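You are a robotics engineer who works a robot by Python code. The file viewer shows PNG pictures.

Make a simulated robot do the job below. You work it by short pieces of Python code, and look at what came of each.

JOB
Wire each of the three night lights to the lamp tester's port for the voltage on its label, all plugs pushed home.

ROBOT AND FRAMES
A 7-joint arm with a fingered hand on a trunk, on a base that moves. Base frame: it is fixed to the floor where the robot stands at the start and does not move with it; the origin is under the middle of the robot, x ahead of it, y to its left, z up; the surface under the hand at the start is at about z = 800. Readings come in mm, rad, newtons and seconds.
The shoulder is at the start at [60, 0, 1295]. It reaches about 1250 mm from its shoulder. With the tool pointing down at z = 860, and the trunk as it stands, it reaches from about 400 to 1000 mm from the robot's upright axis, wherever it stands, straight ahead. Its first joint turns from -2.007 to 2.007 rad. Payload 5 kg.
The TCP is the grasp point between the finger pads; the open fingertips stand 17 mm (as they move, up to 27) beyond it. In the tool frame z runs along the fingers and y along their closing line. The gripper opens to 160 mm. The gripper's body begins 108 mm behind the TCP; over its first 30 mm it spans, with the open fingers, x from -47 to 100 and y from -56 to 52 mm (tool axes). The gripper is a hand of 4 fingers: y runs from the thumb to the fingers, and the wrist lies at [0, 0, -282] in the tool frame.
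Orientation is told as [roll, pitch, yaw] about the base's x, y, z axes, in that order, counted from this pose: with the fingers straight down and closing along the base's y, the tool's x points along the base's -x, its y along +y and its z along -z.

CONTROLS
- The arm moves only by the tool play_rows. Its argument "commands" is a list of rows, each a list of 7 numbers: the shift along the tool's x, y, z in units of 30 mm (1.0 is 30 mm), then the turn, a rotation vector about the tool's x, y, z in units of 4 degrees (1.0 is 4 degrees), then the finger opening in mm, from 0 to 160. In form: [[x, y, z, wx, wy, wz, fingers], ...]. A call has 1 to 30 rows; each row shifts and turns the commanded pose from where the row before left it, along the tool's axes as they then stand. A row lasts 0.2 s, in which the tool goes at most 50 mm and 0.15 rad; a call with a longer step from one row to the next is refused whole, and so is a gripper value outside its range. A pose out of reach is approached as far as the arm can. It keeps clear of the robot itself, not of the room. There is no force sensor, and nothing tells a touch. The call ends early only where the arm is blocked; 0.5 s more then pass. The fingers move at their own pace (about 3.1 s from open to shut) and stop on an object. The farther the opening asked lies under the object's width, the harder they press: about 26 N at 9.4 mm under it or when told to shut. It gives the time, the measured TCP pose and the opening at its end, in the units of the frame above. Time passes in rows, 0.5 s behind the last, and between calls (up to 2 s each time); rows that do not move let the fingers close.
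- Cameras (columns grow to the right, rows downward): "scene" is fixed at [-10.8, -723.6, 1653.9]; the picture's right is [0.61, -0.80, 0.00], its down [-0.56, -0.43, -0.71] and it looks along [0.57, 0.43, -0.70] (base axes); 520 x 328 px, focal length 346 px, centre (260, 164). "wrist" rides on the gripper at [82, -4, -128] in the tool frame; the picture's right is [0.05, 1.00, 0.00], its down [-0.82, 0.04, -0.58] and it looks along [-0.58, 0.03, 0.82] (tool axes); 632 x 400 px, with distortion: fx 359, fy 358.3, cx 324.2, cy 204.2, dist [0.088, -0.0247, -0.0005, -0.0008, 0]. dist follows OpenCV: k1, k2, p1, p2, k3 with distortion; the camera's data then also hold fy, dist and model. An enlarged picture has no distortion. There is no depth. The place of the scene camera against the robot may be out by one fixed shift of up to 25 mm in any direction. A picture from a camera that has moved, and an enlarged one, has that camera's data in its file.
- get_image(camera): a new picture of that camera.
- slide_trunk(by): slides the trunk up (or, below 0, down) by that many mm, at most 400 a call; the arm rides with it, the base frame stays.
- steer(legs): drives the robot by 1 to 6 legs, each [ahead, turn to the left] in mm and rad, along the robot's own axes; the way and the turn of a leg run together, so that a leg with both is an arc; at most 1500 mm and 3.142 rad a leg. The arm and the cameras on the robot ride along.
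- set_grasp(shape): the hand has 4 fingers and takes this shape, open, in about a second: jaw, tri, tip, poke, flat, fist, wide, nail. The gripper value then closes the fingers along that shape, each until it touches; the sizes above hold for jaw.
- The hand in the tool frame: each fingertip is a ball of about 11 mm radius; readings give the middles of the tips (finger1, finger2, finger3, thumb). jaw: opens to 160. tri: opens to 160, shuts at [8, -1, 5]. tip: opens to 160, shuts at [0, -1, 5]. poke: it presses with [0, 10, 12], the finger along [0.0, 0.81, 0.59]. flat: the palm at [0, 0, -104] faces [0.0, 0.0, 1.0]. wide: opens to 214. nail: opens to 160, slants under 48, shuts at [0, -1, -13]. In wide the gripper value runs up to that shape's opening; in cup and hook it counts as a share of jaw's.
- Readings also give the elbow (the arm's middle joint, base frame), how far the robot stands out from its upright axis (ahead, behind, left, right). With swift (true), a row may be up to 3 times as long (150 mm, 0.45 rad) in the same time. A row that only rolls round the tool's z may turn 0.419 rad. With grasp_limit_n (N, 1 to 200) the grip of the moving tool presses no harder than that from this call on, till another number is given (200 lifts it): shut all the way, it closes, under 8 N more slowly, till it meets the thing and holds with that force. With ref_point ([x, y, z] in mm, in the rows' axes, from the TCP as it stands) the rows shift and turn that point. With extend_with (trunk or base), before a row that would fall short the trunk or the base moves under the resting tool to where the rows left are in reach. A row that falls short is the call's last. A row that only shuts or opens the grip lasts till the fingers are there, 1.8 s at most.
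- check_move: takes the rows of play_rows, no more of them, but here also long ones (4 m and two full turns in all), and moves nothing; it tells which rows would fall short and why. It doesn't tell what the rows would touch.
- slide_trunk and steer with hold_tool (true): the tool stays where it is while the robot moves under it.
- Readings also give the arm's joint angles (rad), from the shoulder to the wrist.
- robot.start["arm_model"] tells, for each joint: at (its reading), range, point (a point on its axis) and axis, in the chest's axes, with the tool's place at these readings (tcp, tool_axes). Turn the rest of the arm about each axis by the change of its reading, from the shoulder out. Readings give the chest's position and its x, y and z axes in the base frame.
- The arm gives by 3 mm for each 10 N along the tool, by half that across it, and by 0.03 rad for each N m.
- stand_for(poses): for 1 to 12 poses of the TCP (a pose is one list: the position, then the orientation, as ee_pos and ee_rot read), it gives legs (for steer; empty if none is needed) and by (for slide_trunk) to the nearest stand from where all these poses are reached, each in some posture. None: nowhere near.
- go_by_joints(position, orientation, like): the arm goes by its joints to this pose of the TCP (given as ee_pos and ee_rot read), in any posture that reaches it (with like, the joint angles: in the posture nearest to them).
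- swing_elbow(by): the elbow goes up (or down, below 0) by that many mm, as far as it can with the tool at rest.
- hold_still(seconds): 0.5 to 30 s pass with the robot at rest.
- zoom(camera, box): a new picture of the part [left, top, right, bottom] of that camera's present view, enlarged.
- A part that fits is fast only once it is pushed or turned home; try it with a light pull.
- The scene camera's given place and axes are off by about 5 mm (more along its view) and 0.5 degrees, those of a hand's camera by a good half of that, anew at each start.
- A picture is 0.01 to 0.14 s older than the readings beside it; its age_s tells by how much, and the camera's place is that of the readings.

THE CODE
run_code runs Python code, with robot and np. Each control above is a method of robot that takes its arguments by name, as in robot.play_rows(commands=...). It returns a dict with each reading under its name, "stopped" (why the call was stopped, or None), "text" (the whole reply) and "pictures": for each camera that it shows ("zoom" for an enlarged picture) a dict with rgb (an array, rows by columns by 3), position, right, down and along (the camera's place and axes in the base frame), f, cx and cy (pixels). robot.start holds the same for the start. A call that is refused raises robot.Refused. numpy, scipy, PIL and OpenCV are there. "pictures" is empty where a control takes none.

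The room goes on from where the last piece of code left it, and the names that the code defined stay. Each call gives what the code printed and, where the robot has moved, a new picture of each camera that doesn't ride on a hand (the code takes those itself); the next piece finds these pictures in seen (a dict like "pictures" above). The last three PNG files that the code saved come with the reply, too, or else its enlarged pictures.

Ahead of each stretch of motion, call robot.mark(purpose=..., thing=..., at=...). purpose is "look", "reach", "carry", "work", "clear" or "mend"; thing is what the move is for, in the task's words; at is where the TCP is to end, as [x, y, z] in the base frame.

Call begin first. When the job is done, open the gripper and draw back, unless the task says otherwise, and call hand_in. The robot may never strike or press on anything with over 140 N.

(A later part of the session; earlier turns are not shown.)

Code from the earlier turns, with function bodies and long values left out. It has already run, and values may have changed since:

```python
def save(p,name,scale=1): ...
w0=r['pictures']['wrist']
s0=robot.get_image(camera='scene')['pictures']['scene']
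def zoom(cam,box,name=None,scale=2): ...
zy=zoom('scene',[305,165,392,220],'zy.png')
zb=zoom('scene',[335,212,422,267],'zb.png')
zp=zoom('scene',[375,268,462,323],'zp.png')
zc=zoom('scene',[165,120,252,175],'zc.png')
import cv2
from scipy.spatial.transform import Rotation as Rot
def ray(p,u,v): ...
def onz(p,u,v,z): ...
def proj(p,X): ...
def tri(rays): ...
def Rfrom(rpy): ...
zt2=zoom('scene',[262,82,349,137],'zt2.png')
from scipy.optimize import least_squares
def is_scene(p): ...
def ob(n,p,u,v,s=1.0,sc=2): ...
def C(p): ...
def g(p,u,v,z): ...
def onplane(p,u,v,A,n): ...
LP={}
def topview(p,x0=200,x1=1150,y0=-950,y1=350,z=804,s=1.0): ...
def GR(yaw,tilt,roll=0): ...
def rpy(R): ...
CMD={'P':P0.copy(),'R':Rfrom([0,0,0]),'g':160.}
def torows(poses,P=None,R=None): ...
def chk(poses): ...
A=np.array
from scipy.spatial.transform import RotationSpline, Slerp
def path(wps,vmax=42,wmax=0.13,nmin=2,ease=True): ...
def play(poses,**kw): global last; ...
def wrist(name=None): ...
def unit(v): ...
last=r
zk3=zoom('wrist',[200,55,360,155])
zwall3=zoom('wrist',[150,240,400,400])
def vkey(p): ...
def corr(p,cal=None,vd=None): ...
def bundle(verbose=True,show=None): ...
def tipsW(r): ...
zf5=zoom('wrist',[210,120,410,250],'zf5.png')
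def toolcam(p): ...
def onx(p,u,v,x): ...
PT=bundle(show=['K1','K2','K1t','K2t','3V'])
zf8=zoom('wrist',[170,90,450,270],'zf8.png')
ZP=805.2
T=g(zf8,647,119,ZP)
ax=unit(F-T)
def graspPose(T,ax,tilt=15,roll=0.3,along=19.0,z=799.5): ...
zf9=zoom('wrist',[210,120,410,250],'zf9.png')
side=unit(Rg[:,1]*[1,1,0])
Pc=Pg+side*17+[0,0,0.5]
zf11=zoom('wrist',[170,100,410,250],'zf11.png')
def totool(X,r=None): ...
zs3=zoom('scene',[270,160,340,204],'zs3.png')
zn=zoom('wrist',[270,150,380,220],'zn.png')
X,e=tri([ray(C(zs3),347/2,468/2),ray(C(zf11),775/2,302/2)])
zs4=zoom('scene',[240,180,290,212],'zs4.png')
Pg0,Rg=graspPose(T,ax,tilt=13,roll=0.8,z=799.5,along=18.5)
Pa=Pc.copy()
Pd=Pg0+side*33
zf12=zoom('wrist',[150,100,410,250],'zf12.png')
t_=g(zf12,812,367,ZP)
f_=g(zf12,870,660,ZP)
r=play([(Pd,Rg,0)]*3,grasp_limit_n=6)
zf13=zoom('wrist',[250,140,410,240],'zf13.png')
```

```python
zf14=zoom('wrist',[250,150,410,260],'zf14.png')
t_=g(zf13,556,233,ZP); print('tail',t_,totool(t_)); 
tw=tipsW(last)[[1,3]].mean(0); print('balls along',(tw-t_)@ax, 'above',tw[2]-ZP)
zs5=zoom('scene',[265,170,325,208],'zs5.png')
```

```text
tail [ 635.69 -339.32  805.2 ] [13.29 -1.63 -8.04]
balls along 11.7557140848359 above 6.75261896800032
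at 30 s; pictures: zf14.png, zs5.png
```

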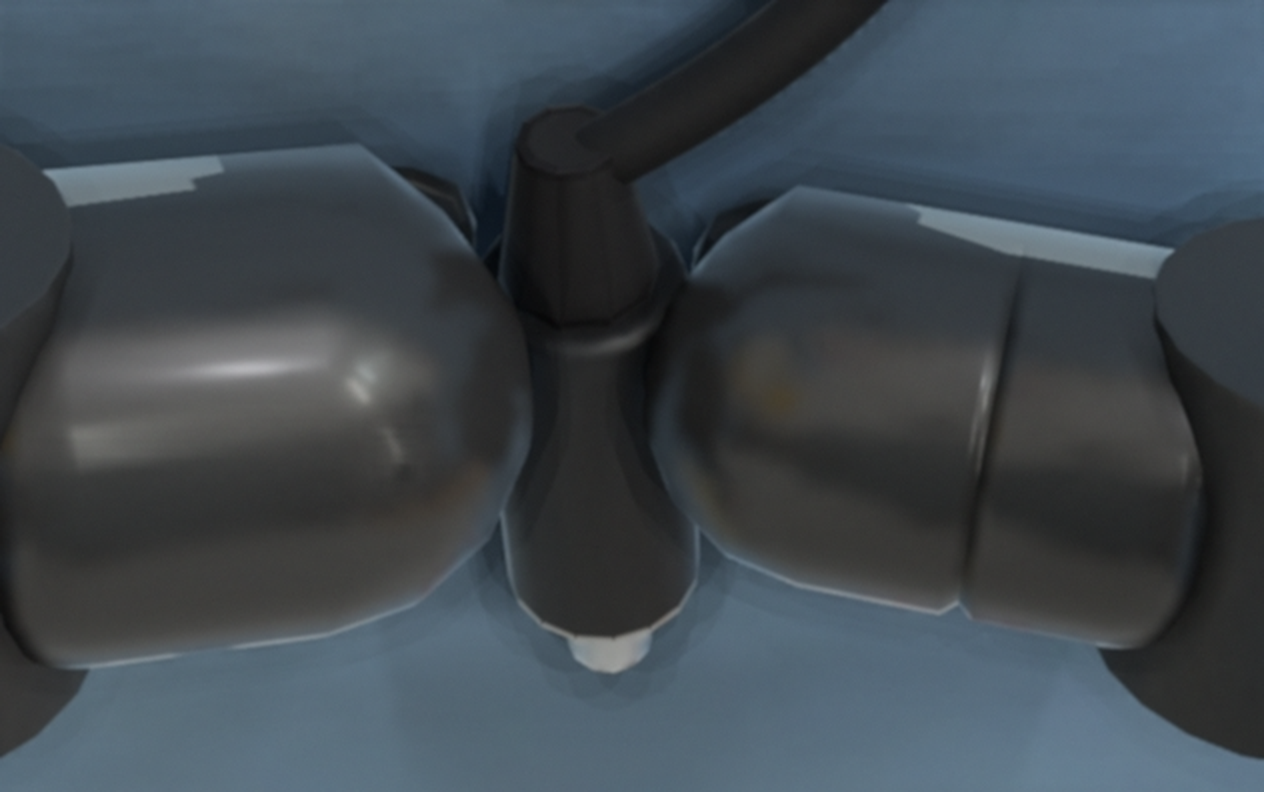

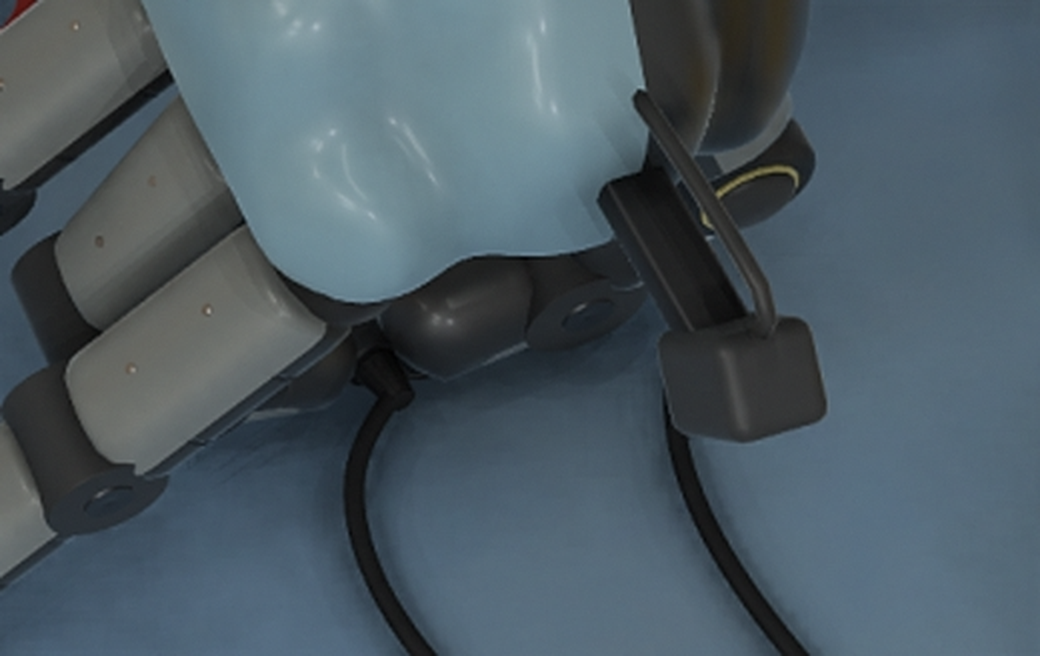

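```python
f_=g(zf14,605,575,ZP); ax2=unit(f_-t_); print(np.degrees(np.arctan2(ax2[1],ax2[0])))
Pe,Rg=graspPose(t_,ax2,tilt=13,roll=0.8,z=798.8,along=19.5)
up=A([0,0,2.5])
r=play([(Pd+up,CMD['R'],14),(Pd+up,CMD['R'],14)]+path([(Pe+up,Rg,14)],nmin=2)+[(Pe,Rg,14),(Pe,Rg,0),(Pe,Rg,0),(Pe,Rg,0)],grasp_limit_n=6)
print(tipsW(r))
zf15=zoom('wrist',[250,140,410,260],'zf15.png')
```

```text
65.73985850479893
t 32.6 pos [ 642.9 -321.8  801.5] err [-0.53 -0.38  2.7 ] rot err deg [ 0.41  1.27 -0.39] grip 5.4
tips [[29.9, 118.9, -10.1], [0.0, 12.5, -12.0], [-30.6, 109.4, -2.3], [0.3, -15.8, -13.2]] q [1.114, 1.292, 0.738, 1.641, -0.915, 0.665, -2.697] elbow [302.3, -425.1, 1402.6] chest [-0.6, -1.0, 1294.2]
[[ 521.92 -300.81  809.1 ]
 [ 630.83 -319.19  813.65]
 [ 556.08 -249.68  814.59]
 [ 656.33 -331.52  813.71]]
at 33 s; pictures: scene, zf15.png
```

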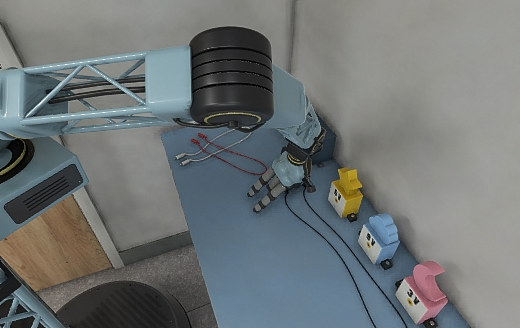

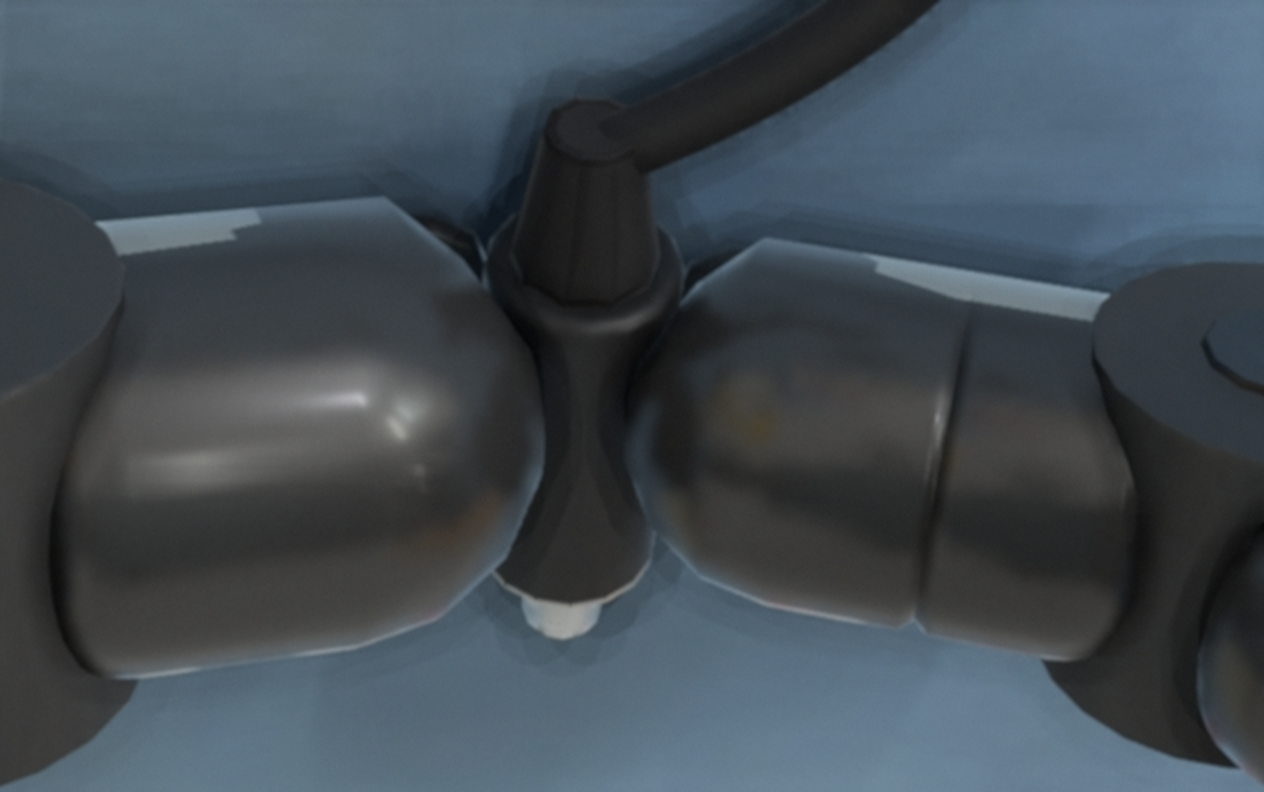

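```python
robot.mark(purpose='carry',thing='black cable plug',at=[893,-83,841])
r=play([(Pe+[0,0,h],Rg,0) for h in (5,12,20,28,36,44)])
print(tipsW(r))
zf16=zoom('wrist',[250,140,410,260],'zf16.png')
c=proj(C(s0),CMD['P']); zs6=zoom('scene',[int(c[0]-30),int(c[1]-19),int(c[0]+30),int(c[1]+19)],'zs6.png')
```

```text
t 34.2 pos [ 644.3 -321.7  842.2] err [ 0.87 -0.28 -0.6 ] rot err deg [ 0.22  0.19 -0.18] grip 5.0
tips [[29.7, 110.1, -3.4], [0.0, 12.5, -12.0], [-30.9, 109.1, -2.9], [-0.2, -15.0, -13.4]] q [1.14, 1.225, 0.77, 1.691, -0.894, 0.672, -2.697] elbow [289.8, -424.1, 1435.2] chest [0.4, -0.9, 1295.1]
[[ 531.74 -303.17  840.81]
 [ 631.99 -319.1   854.12]
 [ 557.33 -249.85  854.06]
 [ 657.   -330.6   855.02]]
at 34 s; pictures: scene, zf16.png, zs6.png
```

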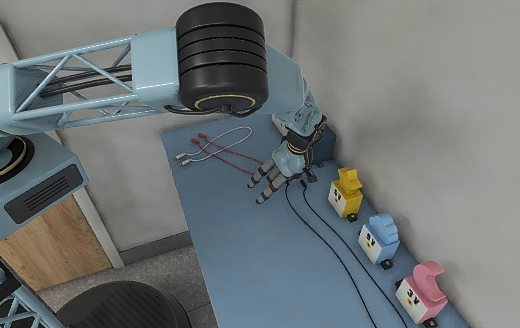

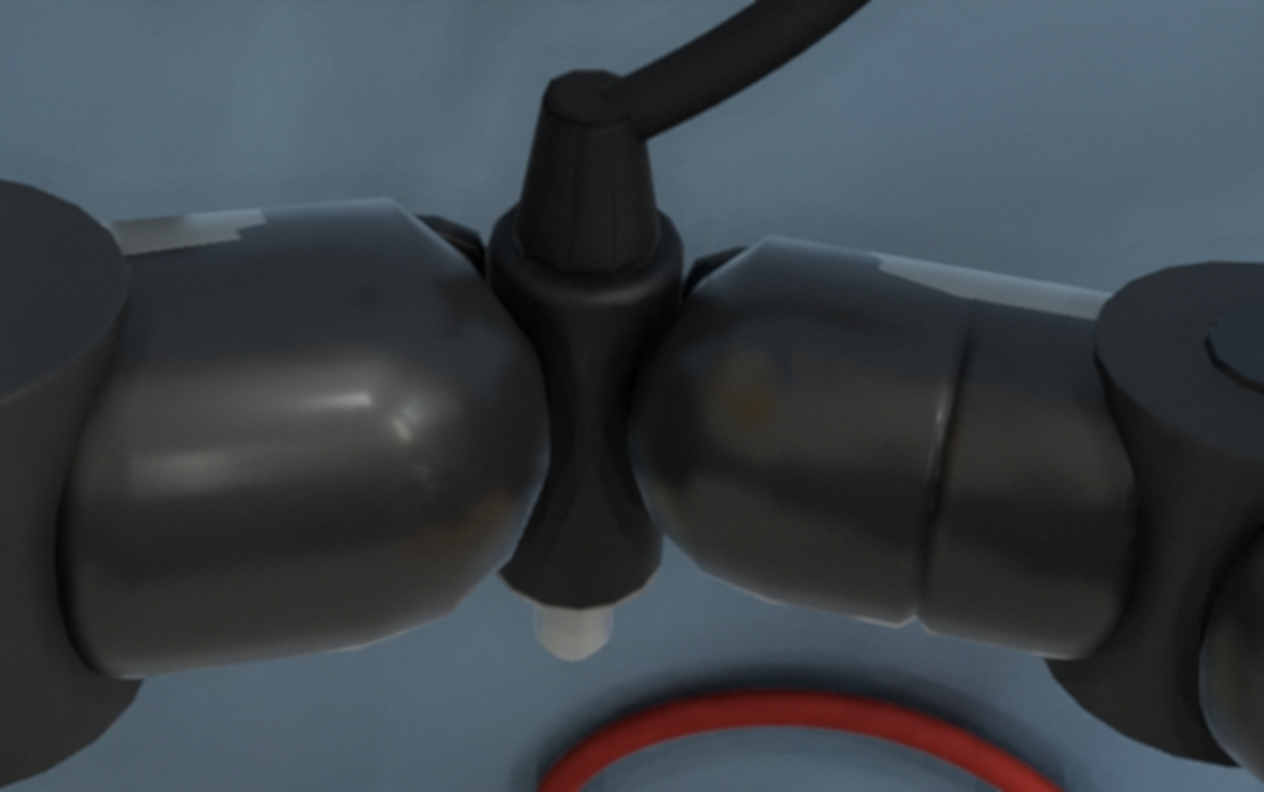

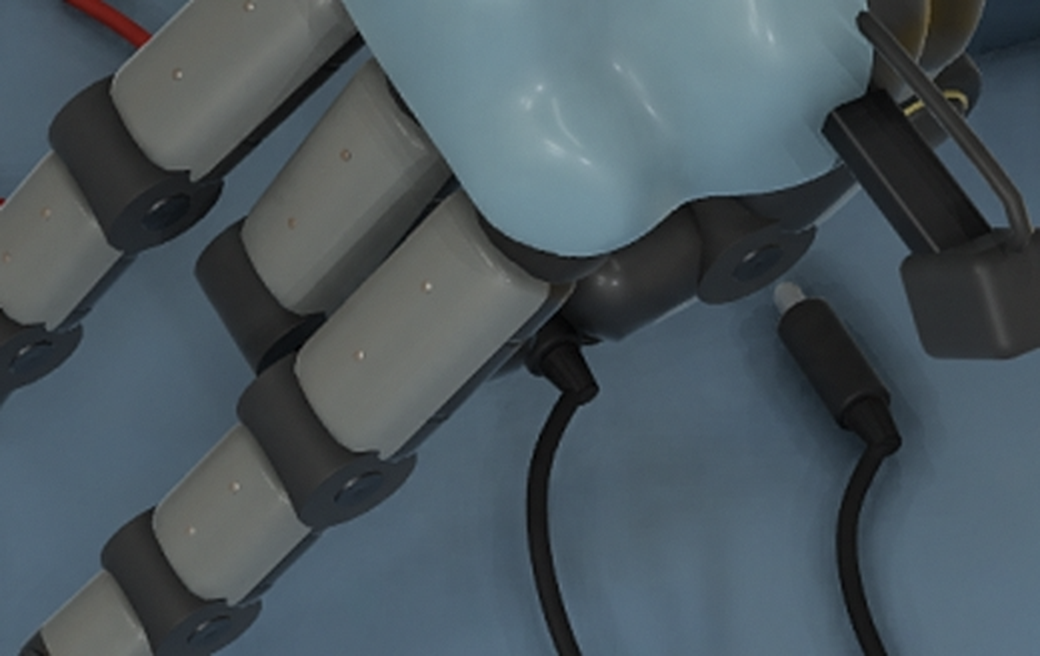

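```python
def circ(T,a,s,r,n=72):
    e1=unit(np.cross(a,[0.3,0.2,1]));e2=np.cross(a,e1);t=np.linspace(0,2*np.pi,n,endpoint=False)
    return T+a*s+r*(np.outer(np.cos(t),e1)+np.outer(np.sin(t),e2))
def feats(cam,T,a,M):
    P=lambda s,r: proj(cam,circ(T,a,s,r))*2
    tail=proj(cam,T)*2
    cb=P(M['sb'],M['rc']); rb=P(M['sb']+0.7,M['r']); fb=P(M['sf'],M['r']-0.3); tp=P(M['L'],1.2); t2=P(M['L']-1.7,2.7)
    tt=np.vstack([tp,t2])
    return dict(tu=tail[0],tv=tail[1],cone=cb[:,1].max(),rl=rb[:,0].min(),rr=rb[:,0].max(),front=fb[:,1].max(),tip=tt[:,1].max(),pu=(t2[:,0].min()+t2[:,0].max())/2)
M=dict(sb=10.,rc=4.4,r=6.,sf=36.,L=46.)
data=[(zf9,dict(tu=744,tv=195,cone=353,rl=645,rr=826,front=615,tip=646,pu=705)),
      (zf8,dict(tu=647,tv=119,cone=226,rl=582,rr=697,front=414,tip=443,pu=624)),
      (zf5,dict(tu=710,tv=72,cone=219,rl=619,rr=790,front=460,tip=483,pu=682)),
      (zk3,dict(tu=932,tv=147,cone=322,rl=840,rr=1025,front=619,tip=659,pu=918))]
def rs(x):
    M=dict(zip(['sb','rc','r','sf','L'],x[:5])); r=[]
    for i,(p,f) in enumerate(data):
        X,Y,yw=x[5+3*i:8+3*i]; F=feats(C(p),A([X,Y,ZP]),A([np.cos(yw),np.sin(yw),0]),M); r+=[F[k]-f[k] for k in f]
    r.append((x[4]-46.1)*10)
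    return r
s=least_squares(rs,[10,4.4,6,36,46]+[662,-357,1.04]*4); M=dict(zip(['sb','rc','r','sf','L'],s.x[:5])); print(M,np.round(s.fun,1))
def axis(pitch,yaw): p,y=np.radians([pitch,yaw]); return A([-np.cos(p)*np.cos(y),np.sin(y),np.sin(p)*np.cos(y)])
def fitplug(p,f,x0=(17,-1,-6,8,0),show=True):
    cam=toolcam(p)
    def rs(x):
        F=feats(cam,x[:3],axis(x[3],x[4]),M); return [(F[k]-f[k])/2 for k in f]+[((x[:3]+axis(x[3],x[4])*x[0])[2]+3.8)/1.0]
    s=least_squares(rs,x0); x=s.x; a=axis(x[3],x[4])
    sd=np.sqrt(np.diag(np.linalg.inv(s.jac.T@s.jac)))
    if show: print('tail',x[:3],'pitch %.1f yaw %.1f'%(x[3],x[4]),'tip',x[:3]+a*M['L'],'res',np.round(s.fun*2,1),'sd',sd)
    return x[:3],a
fitplug(zf15,dict(tu=590,tv=130,cone=304,rl=484,rr=684,front=604,tip=640,pu=562))
Tt,at=fitplug(zf16,dict(tu=587,tv=97,cone=275,rl=488,rr=684,front=609,tip=661,pu=573))
```

```text
{'sb': np.float64(9.022465936372335), 'rc': np.float64(5.002946481416174), 'r': np.float64(5.87073173001616), 'sf': np.float64(36.064356495391074), 'L': np.float64(45.66125123776028)} [ 1.2 -0.5  0.5  0.2 -1.9 -0.4  0.3  0.5 -0.9  0.5 -0.7  0.5  0.8  0.6 -0.4 -0.3  1.3 -1.6  1.4 -0.3 -1.5 -1.8  2.3  0.4  2.8 -1.6 -1.5 -3.4 -0.3  1.3  3.2
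  1.  -4.4]
tail [17.97 -1.58 -8.15] pitch 12.2 yaw 0.7 tip [-26.66  -1.02   1.49] res [ 0.9 -0.9  1.2  0.8 -2.1 -1.2  0.8  0.4 -1.1] sd [0.55 0.09 0.97 0.47 0.23]
tail [18.68 -1.74 -5.58] pitch 5.9 yaw 1.9 tip [-26.72  -0.19  -0.92] res [ 1.8 -0.3  0.3 -1.2 -1.2  0.  -0.   0.6  0.3] sd [0.51 0.09 0.91 0.5  0.23]
at 34 s; pictures: none, as the robot has not moved
```

```python
vv=unit((PT['3V']-PT['12V'])*[1,1,0]); uu=A([vv[1],-vv[0],0]); ZZ=A([0,0,1.]); print('yaw',np.degrees(np.arctan2(uu[1],uu[0])))
def uvz(X): X=A(X); return np.stack([X@uu,X@vv,X[...,2]],-1)
def fromuvz(u,v,z): return uu*u+vv*v+ZZ*z
for k in ['3V','5V','6V','9V','12V','tTL','tTR','yTL']: print(k,uvz(PT[k]))
def flat(o,d): return o*[1,1,0],unit(d*[1,1,0])
for a,b in [((329,10),(708,560)),((323,130),(730,790))]:
    print('wall corner',uvz(tri([flat(*ray(C(zt2),a[0]/2,a[1]/2)),flat(*ray(C(w0),b[0]/2,b[1]/2))])[0]))
print('table edge',uvz(g(zwall3,500,353,799.3)),uvz(g(zwall3,1250,328,799.3)),uvz(g(zc,5,146,799.3)),uvz(g(zc,630,2,799.3)))
ZT=PT['yTL'][2]
for nm,p,a,b,c in [('yellow',zy,(320,207),(489,429),(373,422)),('blue',zb,(342,152),(555,434),(401,394)),('pink',zp,(353,132),(627,500),(416,406))]:
    A_=g(p,*a,ZT);B_=g(p,*b,ZT); LP[nm]=onplane(p,*c,(A_+B_)/2,uu); print(nm,uvz(A_),uvz(B_),'port',uvz(LP[nm]))
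print('yellow back corner',uvz(g(zy,692,360,ZT)),'star foot',uvz(g(zy,518,366,ZT)),uvz(g(zy,617,335,ZT)))
uS=uvz(g(zy,518,366,ZT))[0]
for q in [(400,57),(512,77),(583,292),(405,215)]: print(' star',uvz(onplane(zy,*q,uu*uS,uu)))
for q in [(425,60),(505,47),(595,172),(636,288),(622,384),(412,110)]: print(' cloud',uvz(onplane(zb,*q,uu*uS,uu)))
for q in [(458,50),(710,93),(722,400)]: print(' moon',uvz(onplane(zp,*q,uu*uS,uu)))
```

```text
yaw -31.095884814449857
3V [829.82 390.2  840.94]
5V [829.9  335.18 840.92]
6V [829.91 280.   840.87]
9V [829.94 224.98 840.91]
12V [829.82 169.95 840.98]
tTL [830.29 427.39 907.41]
tTR [830.41 131.6  907.32]
yTL [830.52 -30.33 881.66]
wall corner [952.81 530.81   0.  ]
wall corner [953.46 530.25   0.  ]
table edge [835.38 507.44 799.3 ] [592.75 510.02 799.3 ] [409.89 508.76 799.3 ] [623.97 508.58 799.3 ]
yellow [830.41 -30.4  881.66] [ 831.04 -109.86  881.66] port [830.73 -68.77 839.01]
blue [ 830.68 -200.05  881.66] [ 831.04 -279.84  881.66] port [ 830.86 -239.2   838.8 ]
pink [ 831.21 -370.72  881.66] [ 830.89 -450.25  881.66] port [ 831.05 -409.89  838.36]
yellow back corner [ 889.47 -109.33  881.66] star foot [848.5  -95.14 881.66] [876.82 -95.5  881.66]
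 star [848.5  -26.2  925.24]
 star [848.5  -67.61 956.87]
 star [ 848.5  -109.6   923.91]
 star [848.5  -41.62 882.7 ]
 cloud [ 848.5  -197.95  904.68]
 cloud [ 848.5  -217.1   932.61]
 cloud [ 848.5  -250.4   929.65]
 cloud [ 848.5  -270.85  914.56]
 cloud [ 848.5  -277.34  887.4 ]
 cloud [ 848.5  -199.34  887.76]
 moon [ 848.5  -371.19  903.47]
 moon [ 848.5  -413.62  959.93]
 moon [ 848.5  -446.08  900.98]
at 34 s; pictures: none, as the robot has not moved
```

```python
def insR(at,roll,extra_tilt=0):
    e1=unit(at); e2=unit(A([0,1.,0])-e1*e1[1]); e3=np.cross(e1,e2)
    ph=np.radians(roll); E2=vv*np.cos(ph)+ZZ*np.sin(ph); E3=np.cross(uu,E2)
    R=np.stack([uu,E2,E3],1)@np.stack([e1,e2,e3],1).T
    return Rot.from_rotvec(-E2*np.radians(extra_tilt)).as_matrix()@R
def insP(R,Tt,at,port,gap): return port-uu*gap-R@(Tt+at*M['L'])
Ri=insR(at,9); Pi=insP(Ri,Tt,at,PT['3V'],24)
mid=fromuvz(715,230,880)
Rm=Slerp([0,1],Rot.from_matrix([CMD['R'],Ri]))(0.6).as_matrix()
ps=path([(mid,Rm,0),(Pi,Ri,0)],vmax=28,wmax=0.11)
print(len(ps)); chk(ps)
for p,R,_ in ps: print(uvz(p),uvz(p+R@A([-30,115,-5])))
r=play(ps+[ps[-1]],grasp_limit_n=11)
wa=wrist('wa.png')
za=zoom('wrist',[250,140,410,290],'za.png')
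c=proj(C(s0),PT['3V']-uu*20); zs7=zoom('scene',[int(c[0]-30),int(c[1]-19),int(c[0]+30),int(c[1]+19)],'zs7.png')
```

```text
18
every row is in reach
fingertips at the last pose, as now bent (base frame): [[905.0, 41.0, 854.0], [875.0, -58.0, 851.0], [954.0, 7.0, 860.0], [860.0, -80.0, 849.0]]
[714.93  62.05 846.2 ] [598.25  80.64 859.98]
[711.26  73.14 852.78] [596.58 100.97 867.75]
[707.75  88.86 860.18] [596.89 128.69 876.69]
[705.68 105.52 866.14] [599.9  156.88 884.13]
[704.86 123.02 870.81] [605.39 185.3  890.2 ]
[705.11 141.24 874.34] [613.09 213.72 895.04]
[706.27 160.09 876.87] [622.76 241.91 898.77]
[708.16 179.45 878.55] [634.11 269.66 901.53]
[710.6  199.2  879.53] [646.86 296.75 903.46]
[713.41 219.25 879.95] [660.72 322.99 904.68]
[716.73 239.67 879.71] [675.56 348.36 905.09]
[722.35 261.59 877.3 ] [693.03 373.94 903.15]
[730.32 285.01 872.68] [713.17 399.78 898.85]
[740.24 309.71 866.18] [735.44 425.62 892.51]
[751.75 335.45 858.12] [759.35 451.21 884.44]
[764.45 362.   848.82] [784.38 476.32 874.96]
[774.54 382.29 841.21] [803.58 494.7  867.11]
[779.36 391.85 837.52] [812.59 503.12 863.28]
t 38.5 pos [871.2 -67.7 837.6] err [ 1.45 -0.72  0.08] rot err deg [ 0.05 -0.06  0.26] grip 2.7
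tips [[30.1, 101.6, 1.4], [0.6, 11.8, -10.9], [-30.0, 94.8, 4.0], [-0.2, -15.0, -13.4]] q [0.298, 1.157, 0.288, 1.398, -0.34, 0.473, -0.894] elbow [519.0, -127.6, 1459.2] chest [0.4, -0.6, 1295.6]
at 38 s; pictures: scene, wa.png, za.png, zs7.png
```

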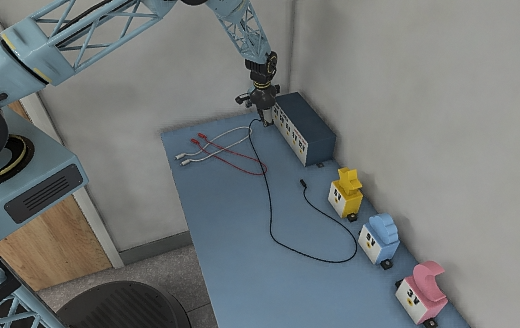

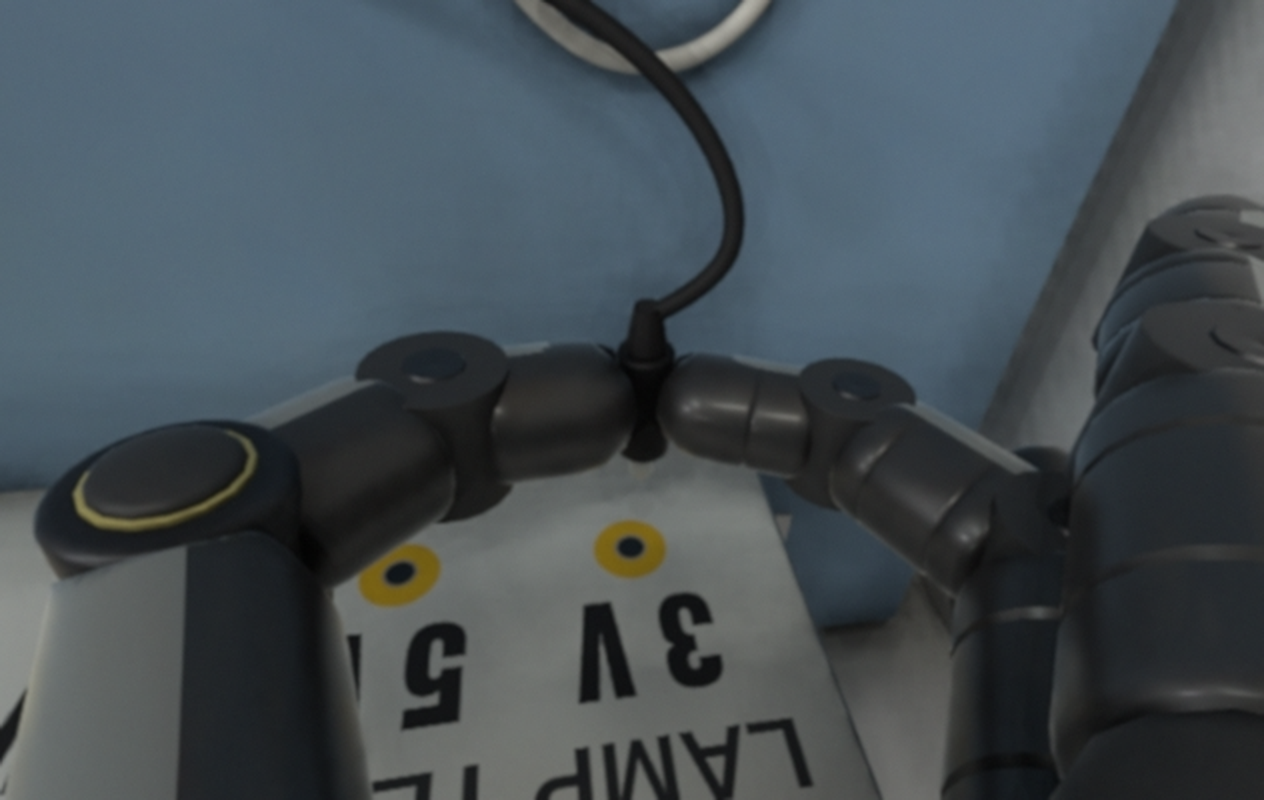

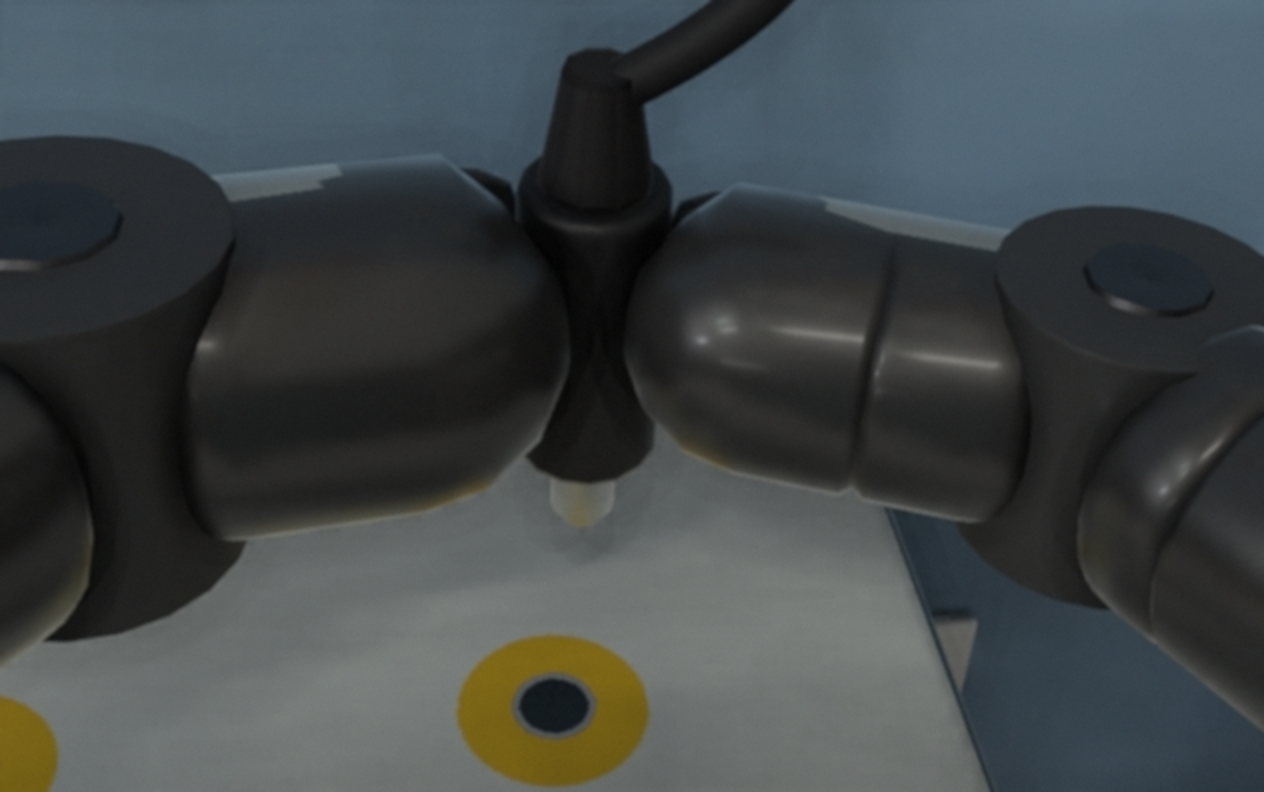

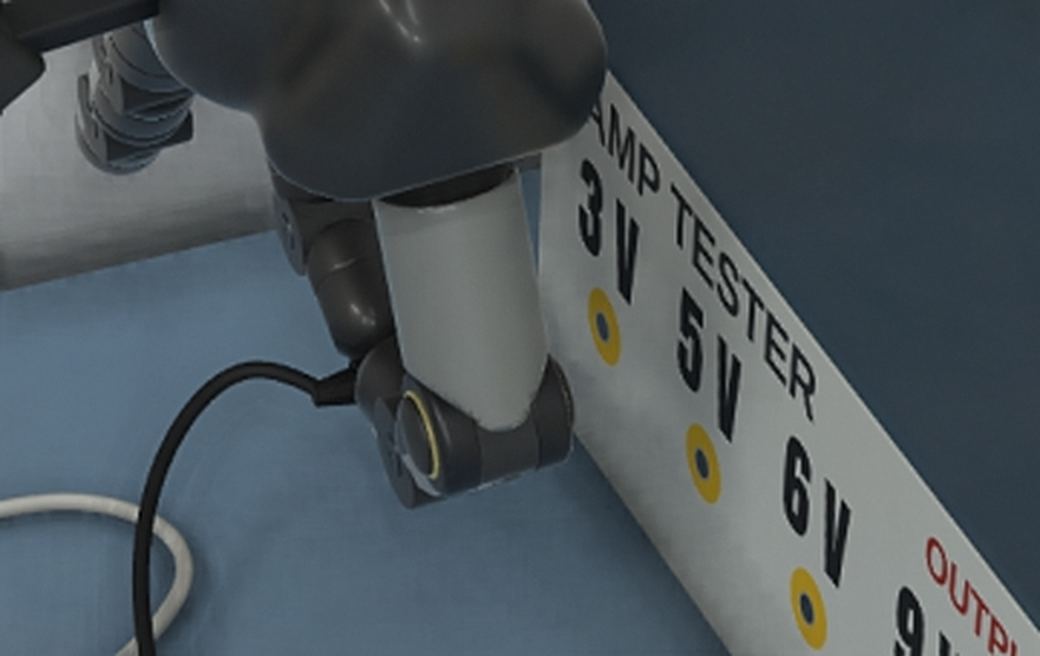

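```python
def ring(p,guess,rad=140):
    """centre of a yellow ring (2x px) by an ellipse fit on its outer edge"""
    im=np.asarray(p['rgb']).astype(np.float32); im=cv2.resize(im,None,fx=2,fy=2,interpolation=cv2.INTER_CUBIC)
    y=(im[...,0]+im[...,1])/2-im[...,2]
    m=np.zeros(y.shape,np.uint8); cv2.circle(m,(int(guess[0]),int(guess[1])),rad,1,-1)
    th=np.percentile(y[m>0],97)*0.5
    b=((y>th)&(m>0)).astype(np.uint8)
    cs,h=cv2.findContours(b,cv2.RETR_CCOMP,cv2.CHAIN_APPROX_NONE)
    cs=sorted(cs,key=cv2.contourArea,reverse=True)[:2]
    E=[cv2.fitEllipse(c) for c in cs if len(c)>8]
    return [(round(e[0][0]+.5,1),round(e[0][1]+.5,1),round(e[1][0],1),round(e[1][1],1)) for e in E]
print(ring(za,(553,707),120),ring(wa,(400,574),50),ring(zs7,(603,326),50),ring(zs7,(703,463),50),ring(zs7,(808,608),50))
print('pred',proj(C(za),PT['3V'])*2,proj(C(wa),PT['5V'])*2,proj(C(zs7),[PT['3V'],PT['5V'],PT['6V']])*2)
Tt,at=fitplug(za,dict(tu=596,tv=70,cone=210,rl=518,rr=672,front=482,tip=528,pu=581))
Rm_,Pm_=Rfrom(last['ee_rot']),A(last['ee_pos'])
tailW=Pm_+Rm_@Tt; tipW=Pm_+Rm_@(Tt+at*M['L'])
print('tip-port uvz',uvz(tipW-PT['3V']),'axis',uvz(Rm_@at)); print('tail in scene',proj(C(zs7),tailW)*2)
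X,e=tri([ray(C(zs7),315/2,391/2),ray(C(za),596/2,70/2)]); print('tail tri',totool(X),e)
```

```text
[(552.9, 710.8, 149.0, 188.8), (554.1, 706.2, 68.7, 86.1)] [(400.6, 576.6, 52.7, 83.9), (399.9, 573.3, 27.1, 38.1)] [(604.5, 327.4, 26.3, 77.7), (602.6, 326.9, 13.8, 35.1)] [(703.7, 464.1, 27.8, 79.9), (701.7, 463.8, 14.5, 36.4)] [(808.7, 608.7, 29.5, 82.2), (806.9, 609.0, 15.1, 36.7)]
pred [576.92 708.48] [409.08 574.61] [[602.28 325.52]
 [701.96 462.72]
 [807.38 608.26]]
tail [18.72 -1.71 -4.3 ] pitch 4.6 yaw 1.5 tip [-26.78  -0.52  -0.64] res [ 1.9 -1.4  1.2 -2.3 -0.3  1.1 -0.6  0.7  2. ] sd [0.56 0.11 1.   0.59 0.28]
tip-port uvz [-22.3   -0.05  -0.23] axis [ 1.   -0.01  0.02]
tail in scene [325.41 395.25]
tail tri [21.55 -1.77 -6.34] [0.6, 0.6]
at 38 s; pictures: none, as the robot has not moved
```

```python
def worldcam(p,P,R):
    q=toolcam(p); q['position']=P+R@q['position']
    for k in ('right','down','along'): q[k]=R@q[k]
    return q
def joint(pw,f,wobs,port,sobs=None,ringw=None,x0=None,zprior=-3.8,show=True):
    """pw,f: wrist zoom and plug features; wobs: [(pic,world pt,(u,v))]; sobs: [(pic,s along plug,(u,v),(port u,v))]"""
    Pr=(A(last['ee_pos'])+CMD['P'])/2; Rr=Slerp([0,1],Rot.from_matrix([Rfrom(last['ee_rot']),CMD['R']]))(0.3).as_matrix()
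    cam=toolcam(pw)
    def rs(x):
        P=Pr+x[:3]; R=Rot.from_rotvec(np.radians(x[3:6])).as_matrix()@Rr; T=x[6:9]; a=axis(x[9],x[10])
        F=feats(cam,T,a,M); r=[(F[k]-f[k])/2 for k in f]+[((T+a*T[0])[2]-zprior)/1.0]
        for p,X,uv in wobs: r+=list((proj(worldcam(p,P,R),X)*2-uv)/(1.5*max(1,p['f']/900)))
        if ringw:
            p,w,dia=ringw; cc=proj(worldcam(p,P,R),circ(port,uu,0,dia/2))*2; r.append((np.ptp(cc[:,0])-w)/1.5)
        for p,s_,uv,puv in (sobs or []):
            cp=C(p); r+=list(((proj(cp,P+R@(T+a*s_))-proj(cp,port))*2-(A(uv)-A(puv)))/2.0)
        return r+list(x[:3]/1.2)+list(x[3:6]/0.2)
    s=least_squares(rs,np.r_[np.zeros(6),x0 if x0 is not None else (18,-1.5,-5,5,1)]); x=s.x
    P=Pr+x[:3]; R=Rot.from_rotvec(np.radians(x[3:6])).as_matrix()@Rr; T=x[6:9]; a=axis(x[9],x[10])
    off=uvz(P+R@(T+a*M['L'])-port); 
    if show:
        print('dpose',uvz(x[:3]),x[3:6],'tail',T,'pitch %.1f yaw %.1f'%(x[9],x[10])); print('res',np.round(s.fun,1))
        print('tip-port (u,v,z)',off,'axis dev deg (v,z)',np.degrees(uvz(R@a)[1:]))
    return T,a,off,R@a
wob=[(za,PT['3V'],(553.7,707.5)),(wa,PT['5V'],(400.2,574))]
fa=dict(tu=596,tv=70,cone=210,rl=518,rr=672,front=482,tip=528,pu=581)
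joint(za,fa,wob,PT['3V'])
Tt,at,off,aw=joint(za,fa,wob,PT['3V'],sobs=[(zs7,0,(316,392),(603.5,327))])
cc=proj(C(za),circ(PT['3V'],uu,0,9))*2; print('ring dia',18*188.8/np.ptp(cc[:,0]))
```

```text
dpose [-1.03  2.41 -1.22] [0.02 0.02 0.05] tail [18.72 -1.71 -4.3 ] pitch 4.6 yaw 1.5
res [ 1.  -0.7  0.6 -1.1 -0.1  0.5 -0.3  0.3  1.   0.2 -0.1  0.1 -0.1  0.3  2.2 -1.   0.1  0.1  0.3]
tip-port (u,v,z) [-24.14   2.29  -1.51] axis dev deg (v,z) [-0.42  1.16]
dpose [-0.79  2.5  -1.22] [ 0.09  0.12 -0.01] tail [19.06 -1.72 -4.99] pitch 5.0 yaw 1.5
res [ 1.1 -0.6  1.  -1.3  0.1  0.7 -0.5  0.3  0.5  0.1 -0.6 -0.1 -0.2 -0.8  1.4  0.5  2.1 -1.   0.5  0.6 -0.1]
tip-port (u,v,z) [-24.3    2.28  -1.24] axis dev deg (v,z) [-0.44  0.63]
ring dia 17.868550907549732
at 38 s; pictures: none, as the robot has not moved
```

```python
def shift(du,dv,dz): return CMD['P']+uu*du+vv*dv+ZZ*dz
r=play(path([(shift(21,-2.3,1.3),CMD['R'],0)],vmax=6))
zb1=zoom('wrist',[270,140,380,270],'zb1.png')
c=proj(C(s0),PT['3V']-uu*20); zs8=zoom('scene',[int(c[0]-30),int(c[1]-19),int(c[0]+30),int(c[1]+19)],'zs8.png')
wb=wrist(); print(ring(wb,proj(C(wb),PT['5V'])*2,50))
```

```text
t 39.8 pos [886.7 -81.3 836.7] err [ 0.16 -1.51 -2.12] rot err deg [0.11 0.04 0.26] grip 2.7
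tips [[30.2, 103.9, 0.9], [0.6, 11.8, -10.9], [-30.2, 99.5, 1.5], [-0.2, -15.0, -13.4]] q [0.312, 1.182, 0.302, 1.335, -0.34, 0.515, -0.92] elbow [518.8, -136.7, 1447.3] chest [0.5, -0.8, 1295.6]
[(416.2, 509.3, 57.6, 64.9), (376.9, 491.5, 10.5, 17.3)]
at 40 s; pictures: scene, zb1.png, zs8.png
```

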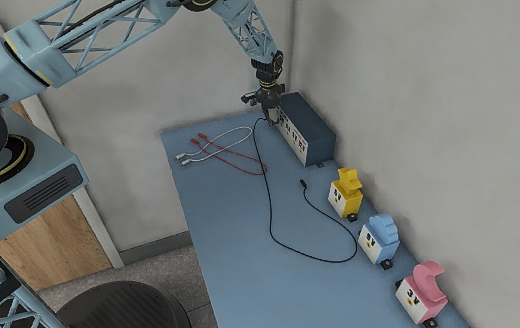

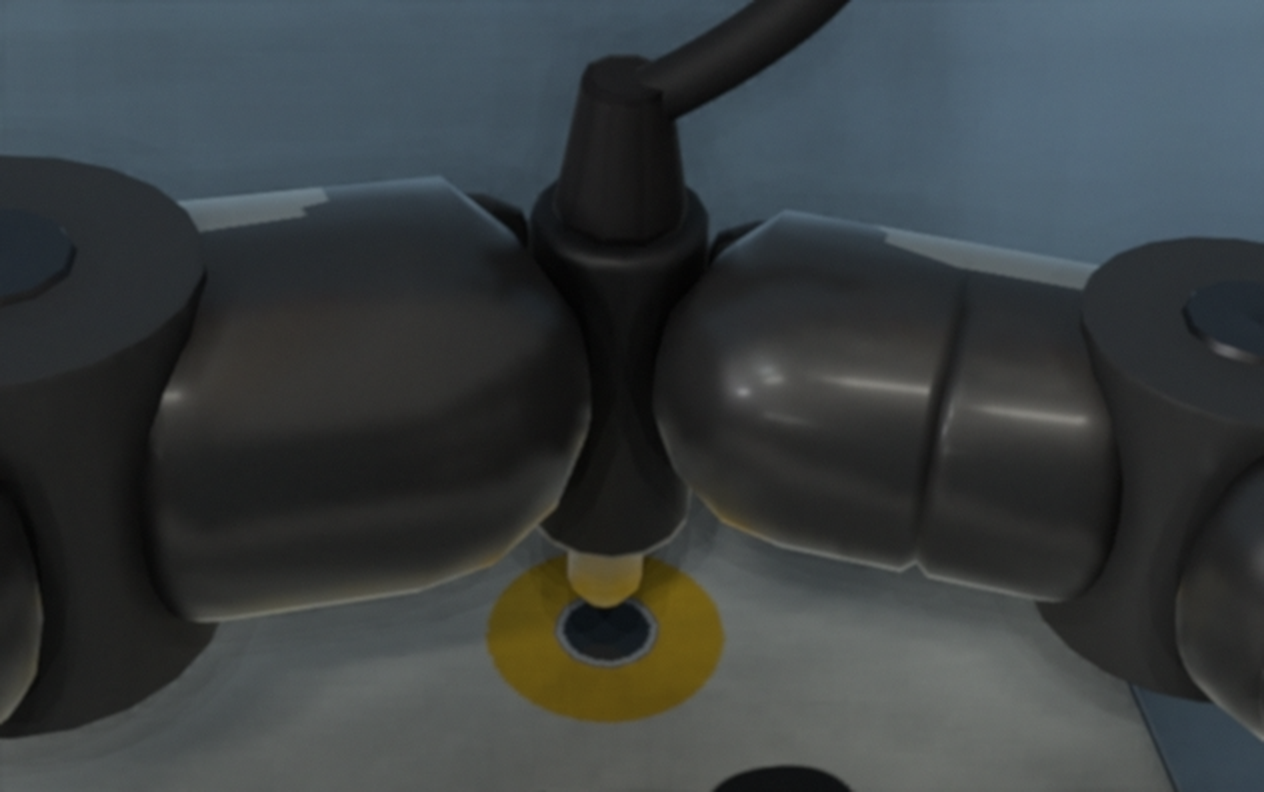

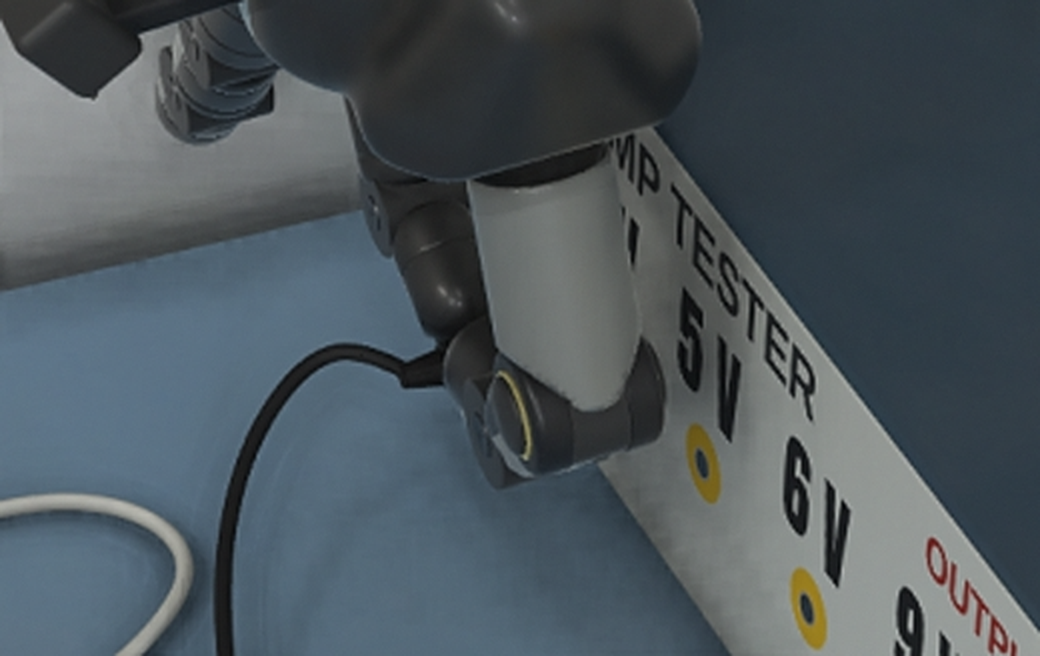

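```python
fb=dict(tu=622,tv=80,cone=242,rl=532,rr=709,front=556,tip=608,pu=604)
joint(zb1,fb,[(zb1,PT['3V'],(606.5,631))],PT['3V'],ringw=(zb1,237,18.0))
Tt,at,off,aw=joint(zb1,fb,[(zb1,PT['3V'],(606.5,631))],PT['3V'],sobs=[(zs8,0,(402,373),(603.5,327))],ringw=(zb1,237,18.0))
```

```text
dpose [-0.23  2.93 -0.97] [0.   0.01 0.04] tail [18.68 -1.63 -4.2 ] pitch 4.5 yaw 1.5
res [ 1.1 -0.6  0.5 -1.4 -0.1  0.3 -0.1  0.4  1.1  0.3 -0.1 -0.6  1.1  2.2 -0.8  0.   0.1  0.2]
tip-port (u,v,z) [-2.64 -0.12 -1.11] axis dev deg (v,z) [-0.48  1.17]
dpose [-0.69  2.92 -0.46] [ 0.04  0.08 -0.02] tail [19.45 -1.66 -5.61] pitch 5.2 yaw 1.4
res [ 1.2 -0.9  1.  -1.8  0.5  0.6 -0.5  0.3 -0.  -0.  -0.4 -1.2  0.1  1.4  0.8  2.4 -0.4  0.2  0.4 -0.1]
tip-port (u,v,z) [-3.99 -0.29  0.11] axis dev deg (v,z) [-0.45  0.38]
at 40 s; pictures: none, as the robot has not moved
```

```python
robot.mark(purpose='work',thing='black plug into tester 3 V port',at=[float(x) for x in shift(14,0,0)])
r=play(path([(shift(1,0.2,0.4),CMD['R'],0),(shift(8.5,0.2,0.4),CMD['R'],0)],vmax=2.2,ease=False))
zb2=zoom('wrist',[270,140,380,270],'zb2.png')
```

```text
t 41.1 pos [895.5 -81.9 838.1] err [ 1.57  2.11 -1.12] rot err deg [0.11 0.04 0.26] grip 2.8
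tips [[29.9, 108.2, -1.0], [0.6, 11.8, -10.9], [-30.2, 96.6, 3.2], [-0.2, -15.0, -13.4]] q [0.316, 1.194, 0.305, 1.309, -0.339, 0.532, -0.929] elbow [520.6, -137.7, 1440.7] chest [0.3, -0.6, 1295.6]
at 41 s; pictures: scene, zb2.png
```

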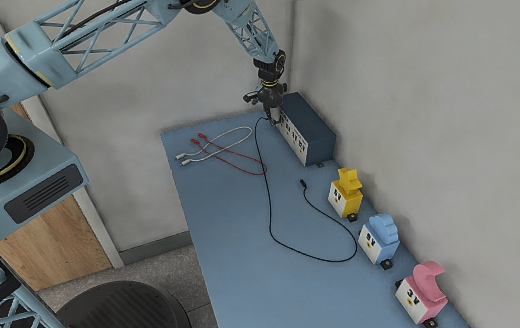

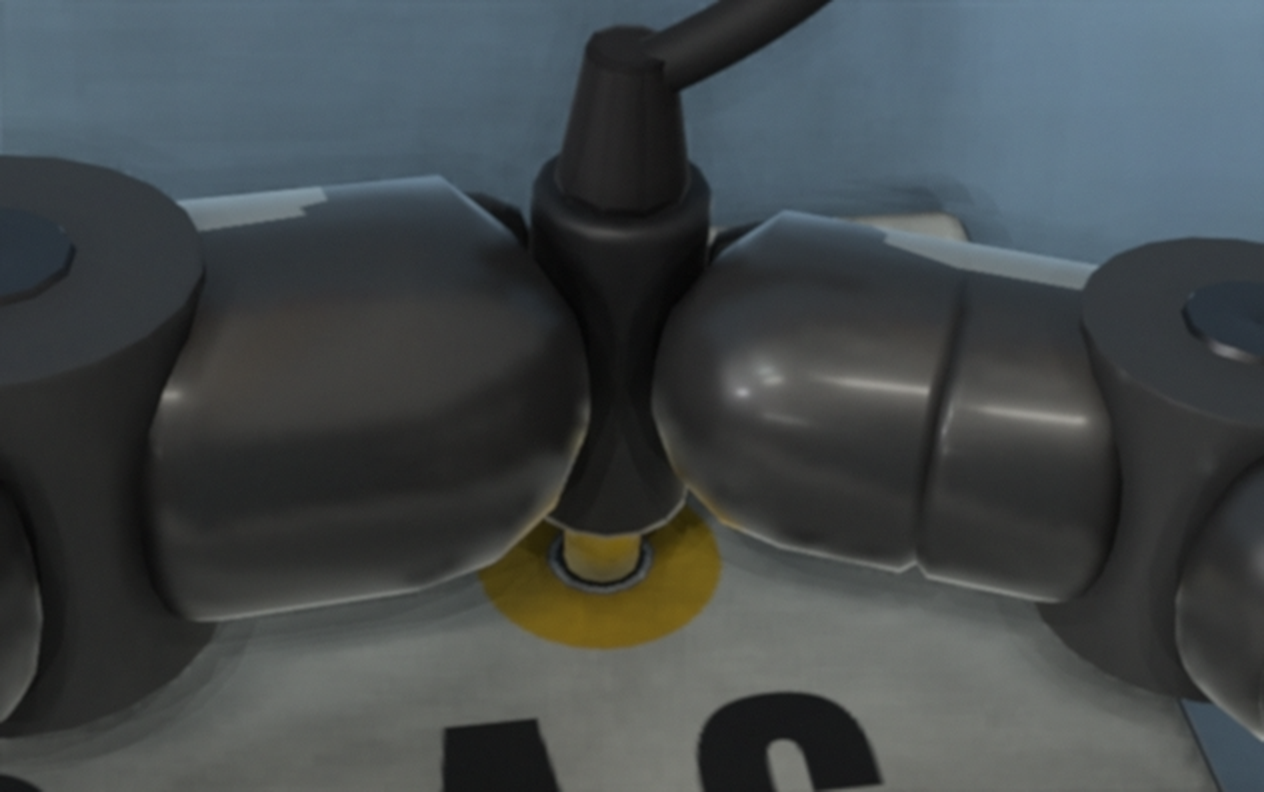

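```python
c=proj(C(s0),PT['3V']-uu*20); zs9=zoom('scene',[int(c[0]-30),int(c[1]-19),int(c[0]+30),int(c[1]+19)],'zs9.png')
zb3=zoom('wrist',[295,205,350,250],'zb3.png')
fb2=dict(tu=623,tv=50,cone=214,rl=532,rr=711,front=535,pu=602)
joint(zb2,fb2,[(zb2,PT['3V'],(601.5,559))],PT['3V'],ringw=(zb2,243,18.0))
```

```text
dpose [-1.06  1.31 -1.35] [0.01 0.01 0.01] tail [20.84 -1.66 -4.37] pitch 4.4 yaw 1.2
res [ 1.3 -0.6  0.6 -1.5 -0.3  0.1  0.4  1.   0.1 -0.2 -0.2 -0.2  1.4 -1.1  0.   0.1  0.1]
tip-port (u,v,z) [ 2.54  0.17 -0.55] axis dev deg (v,z) [-0.81  1.28]
at 41 s; pictures: zs9.png, zb3.png
```

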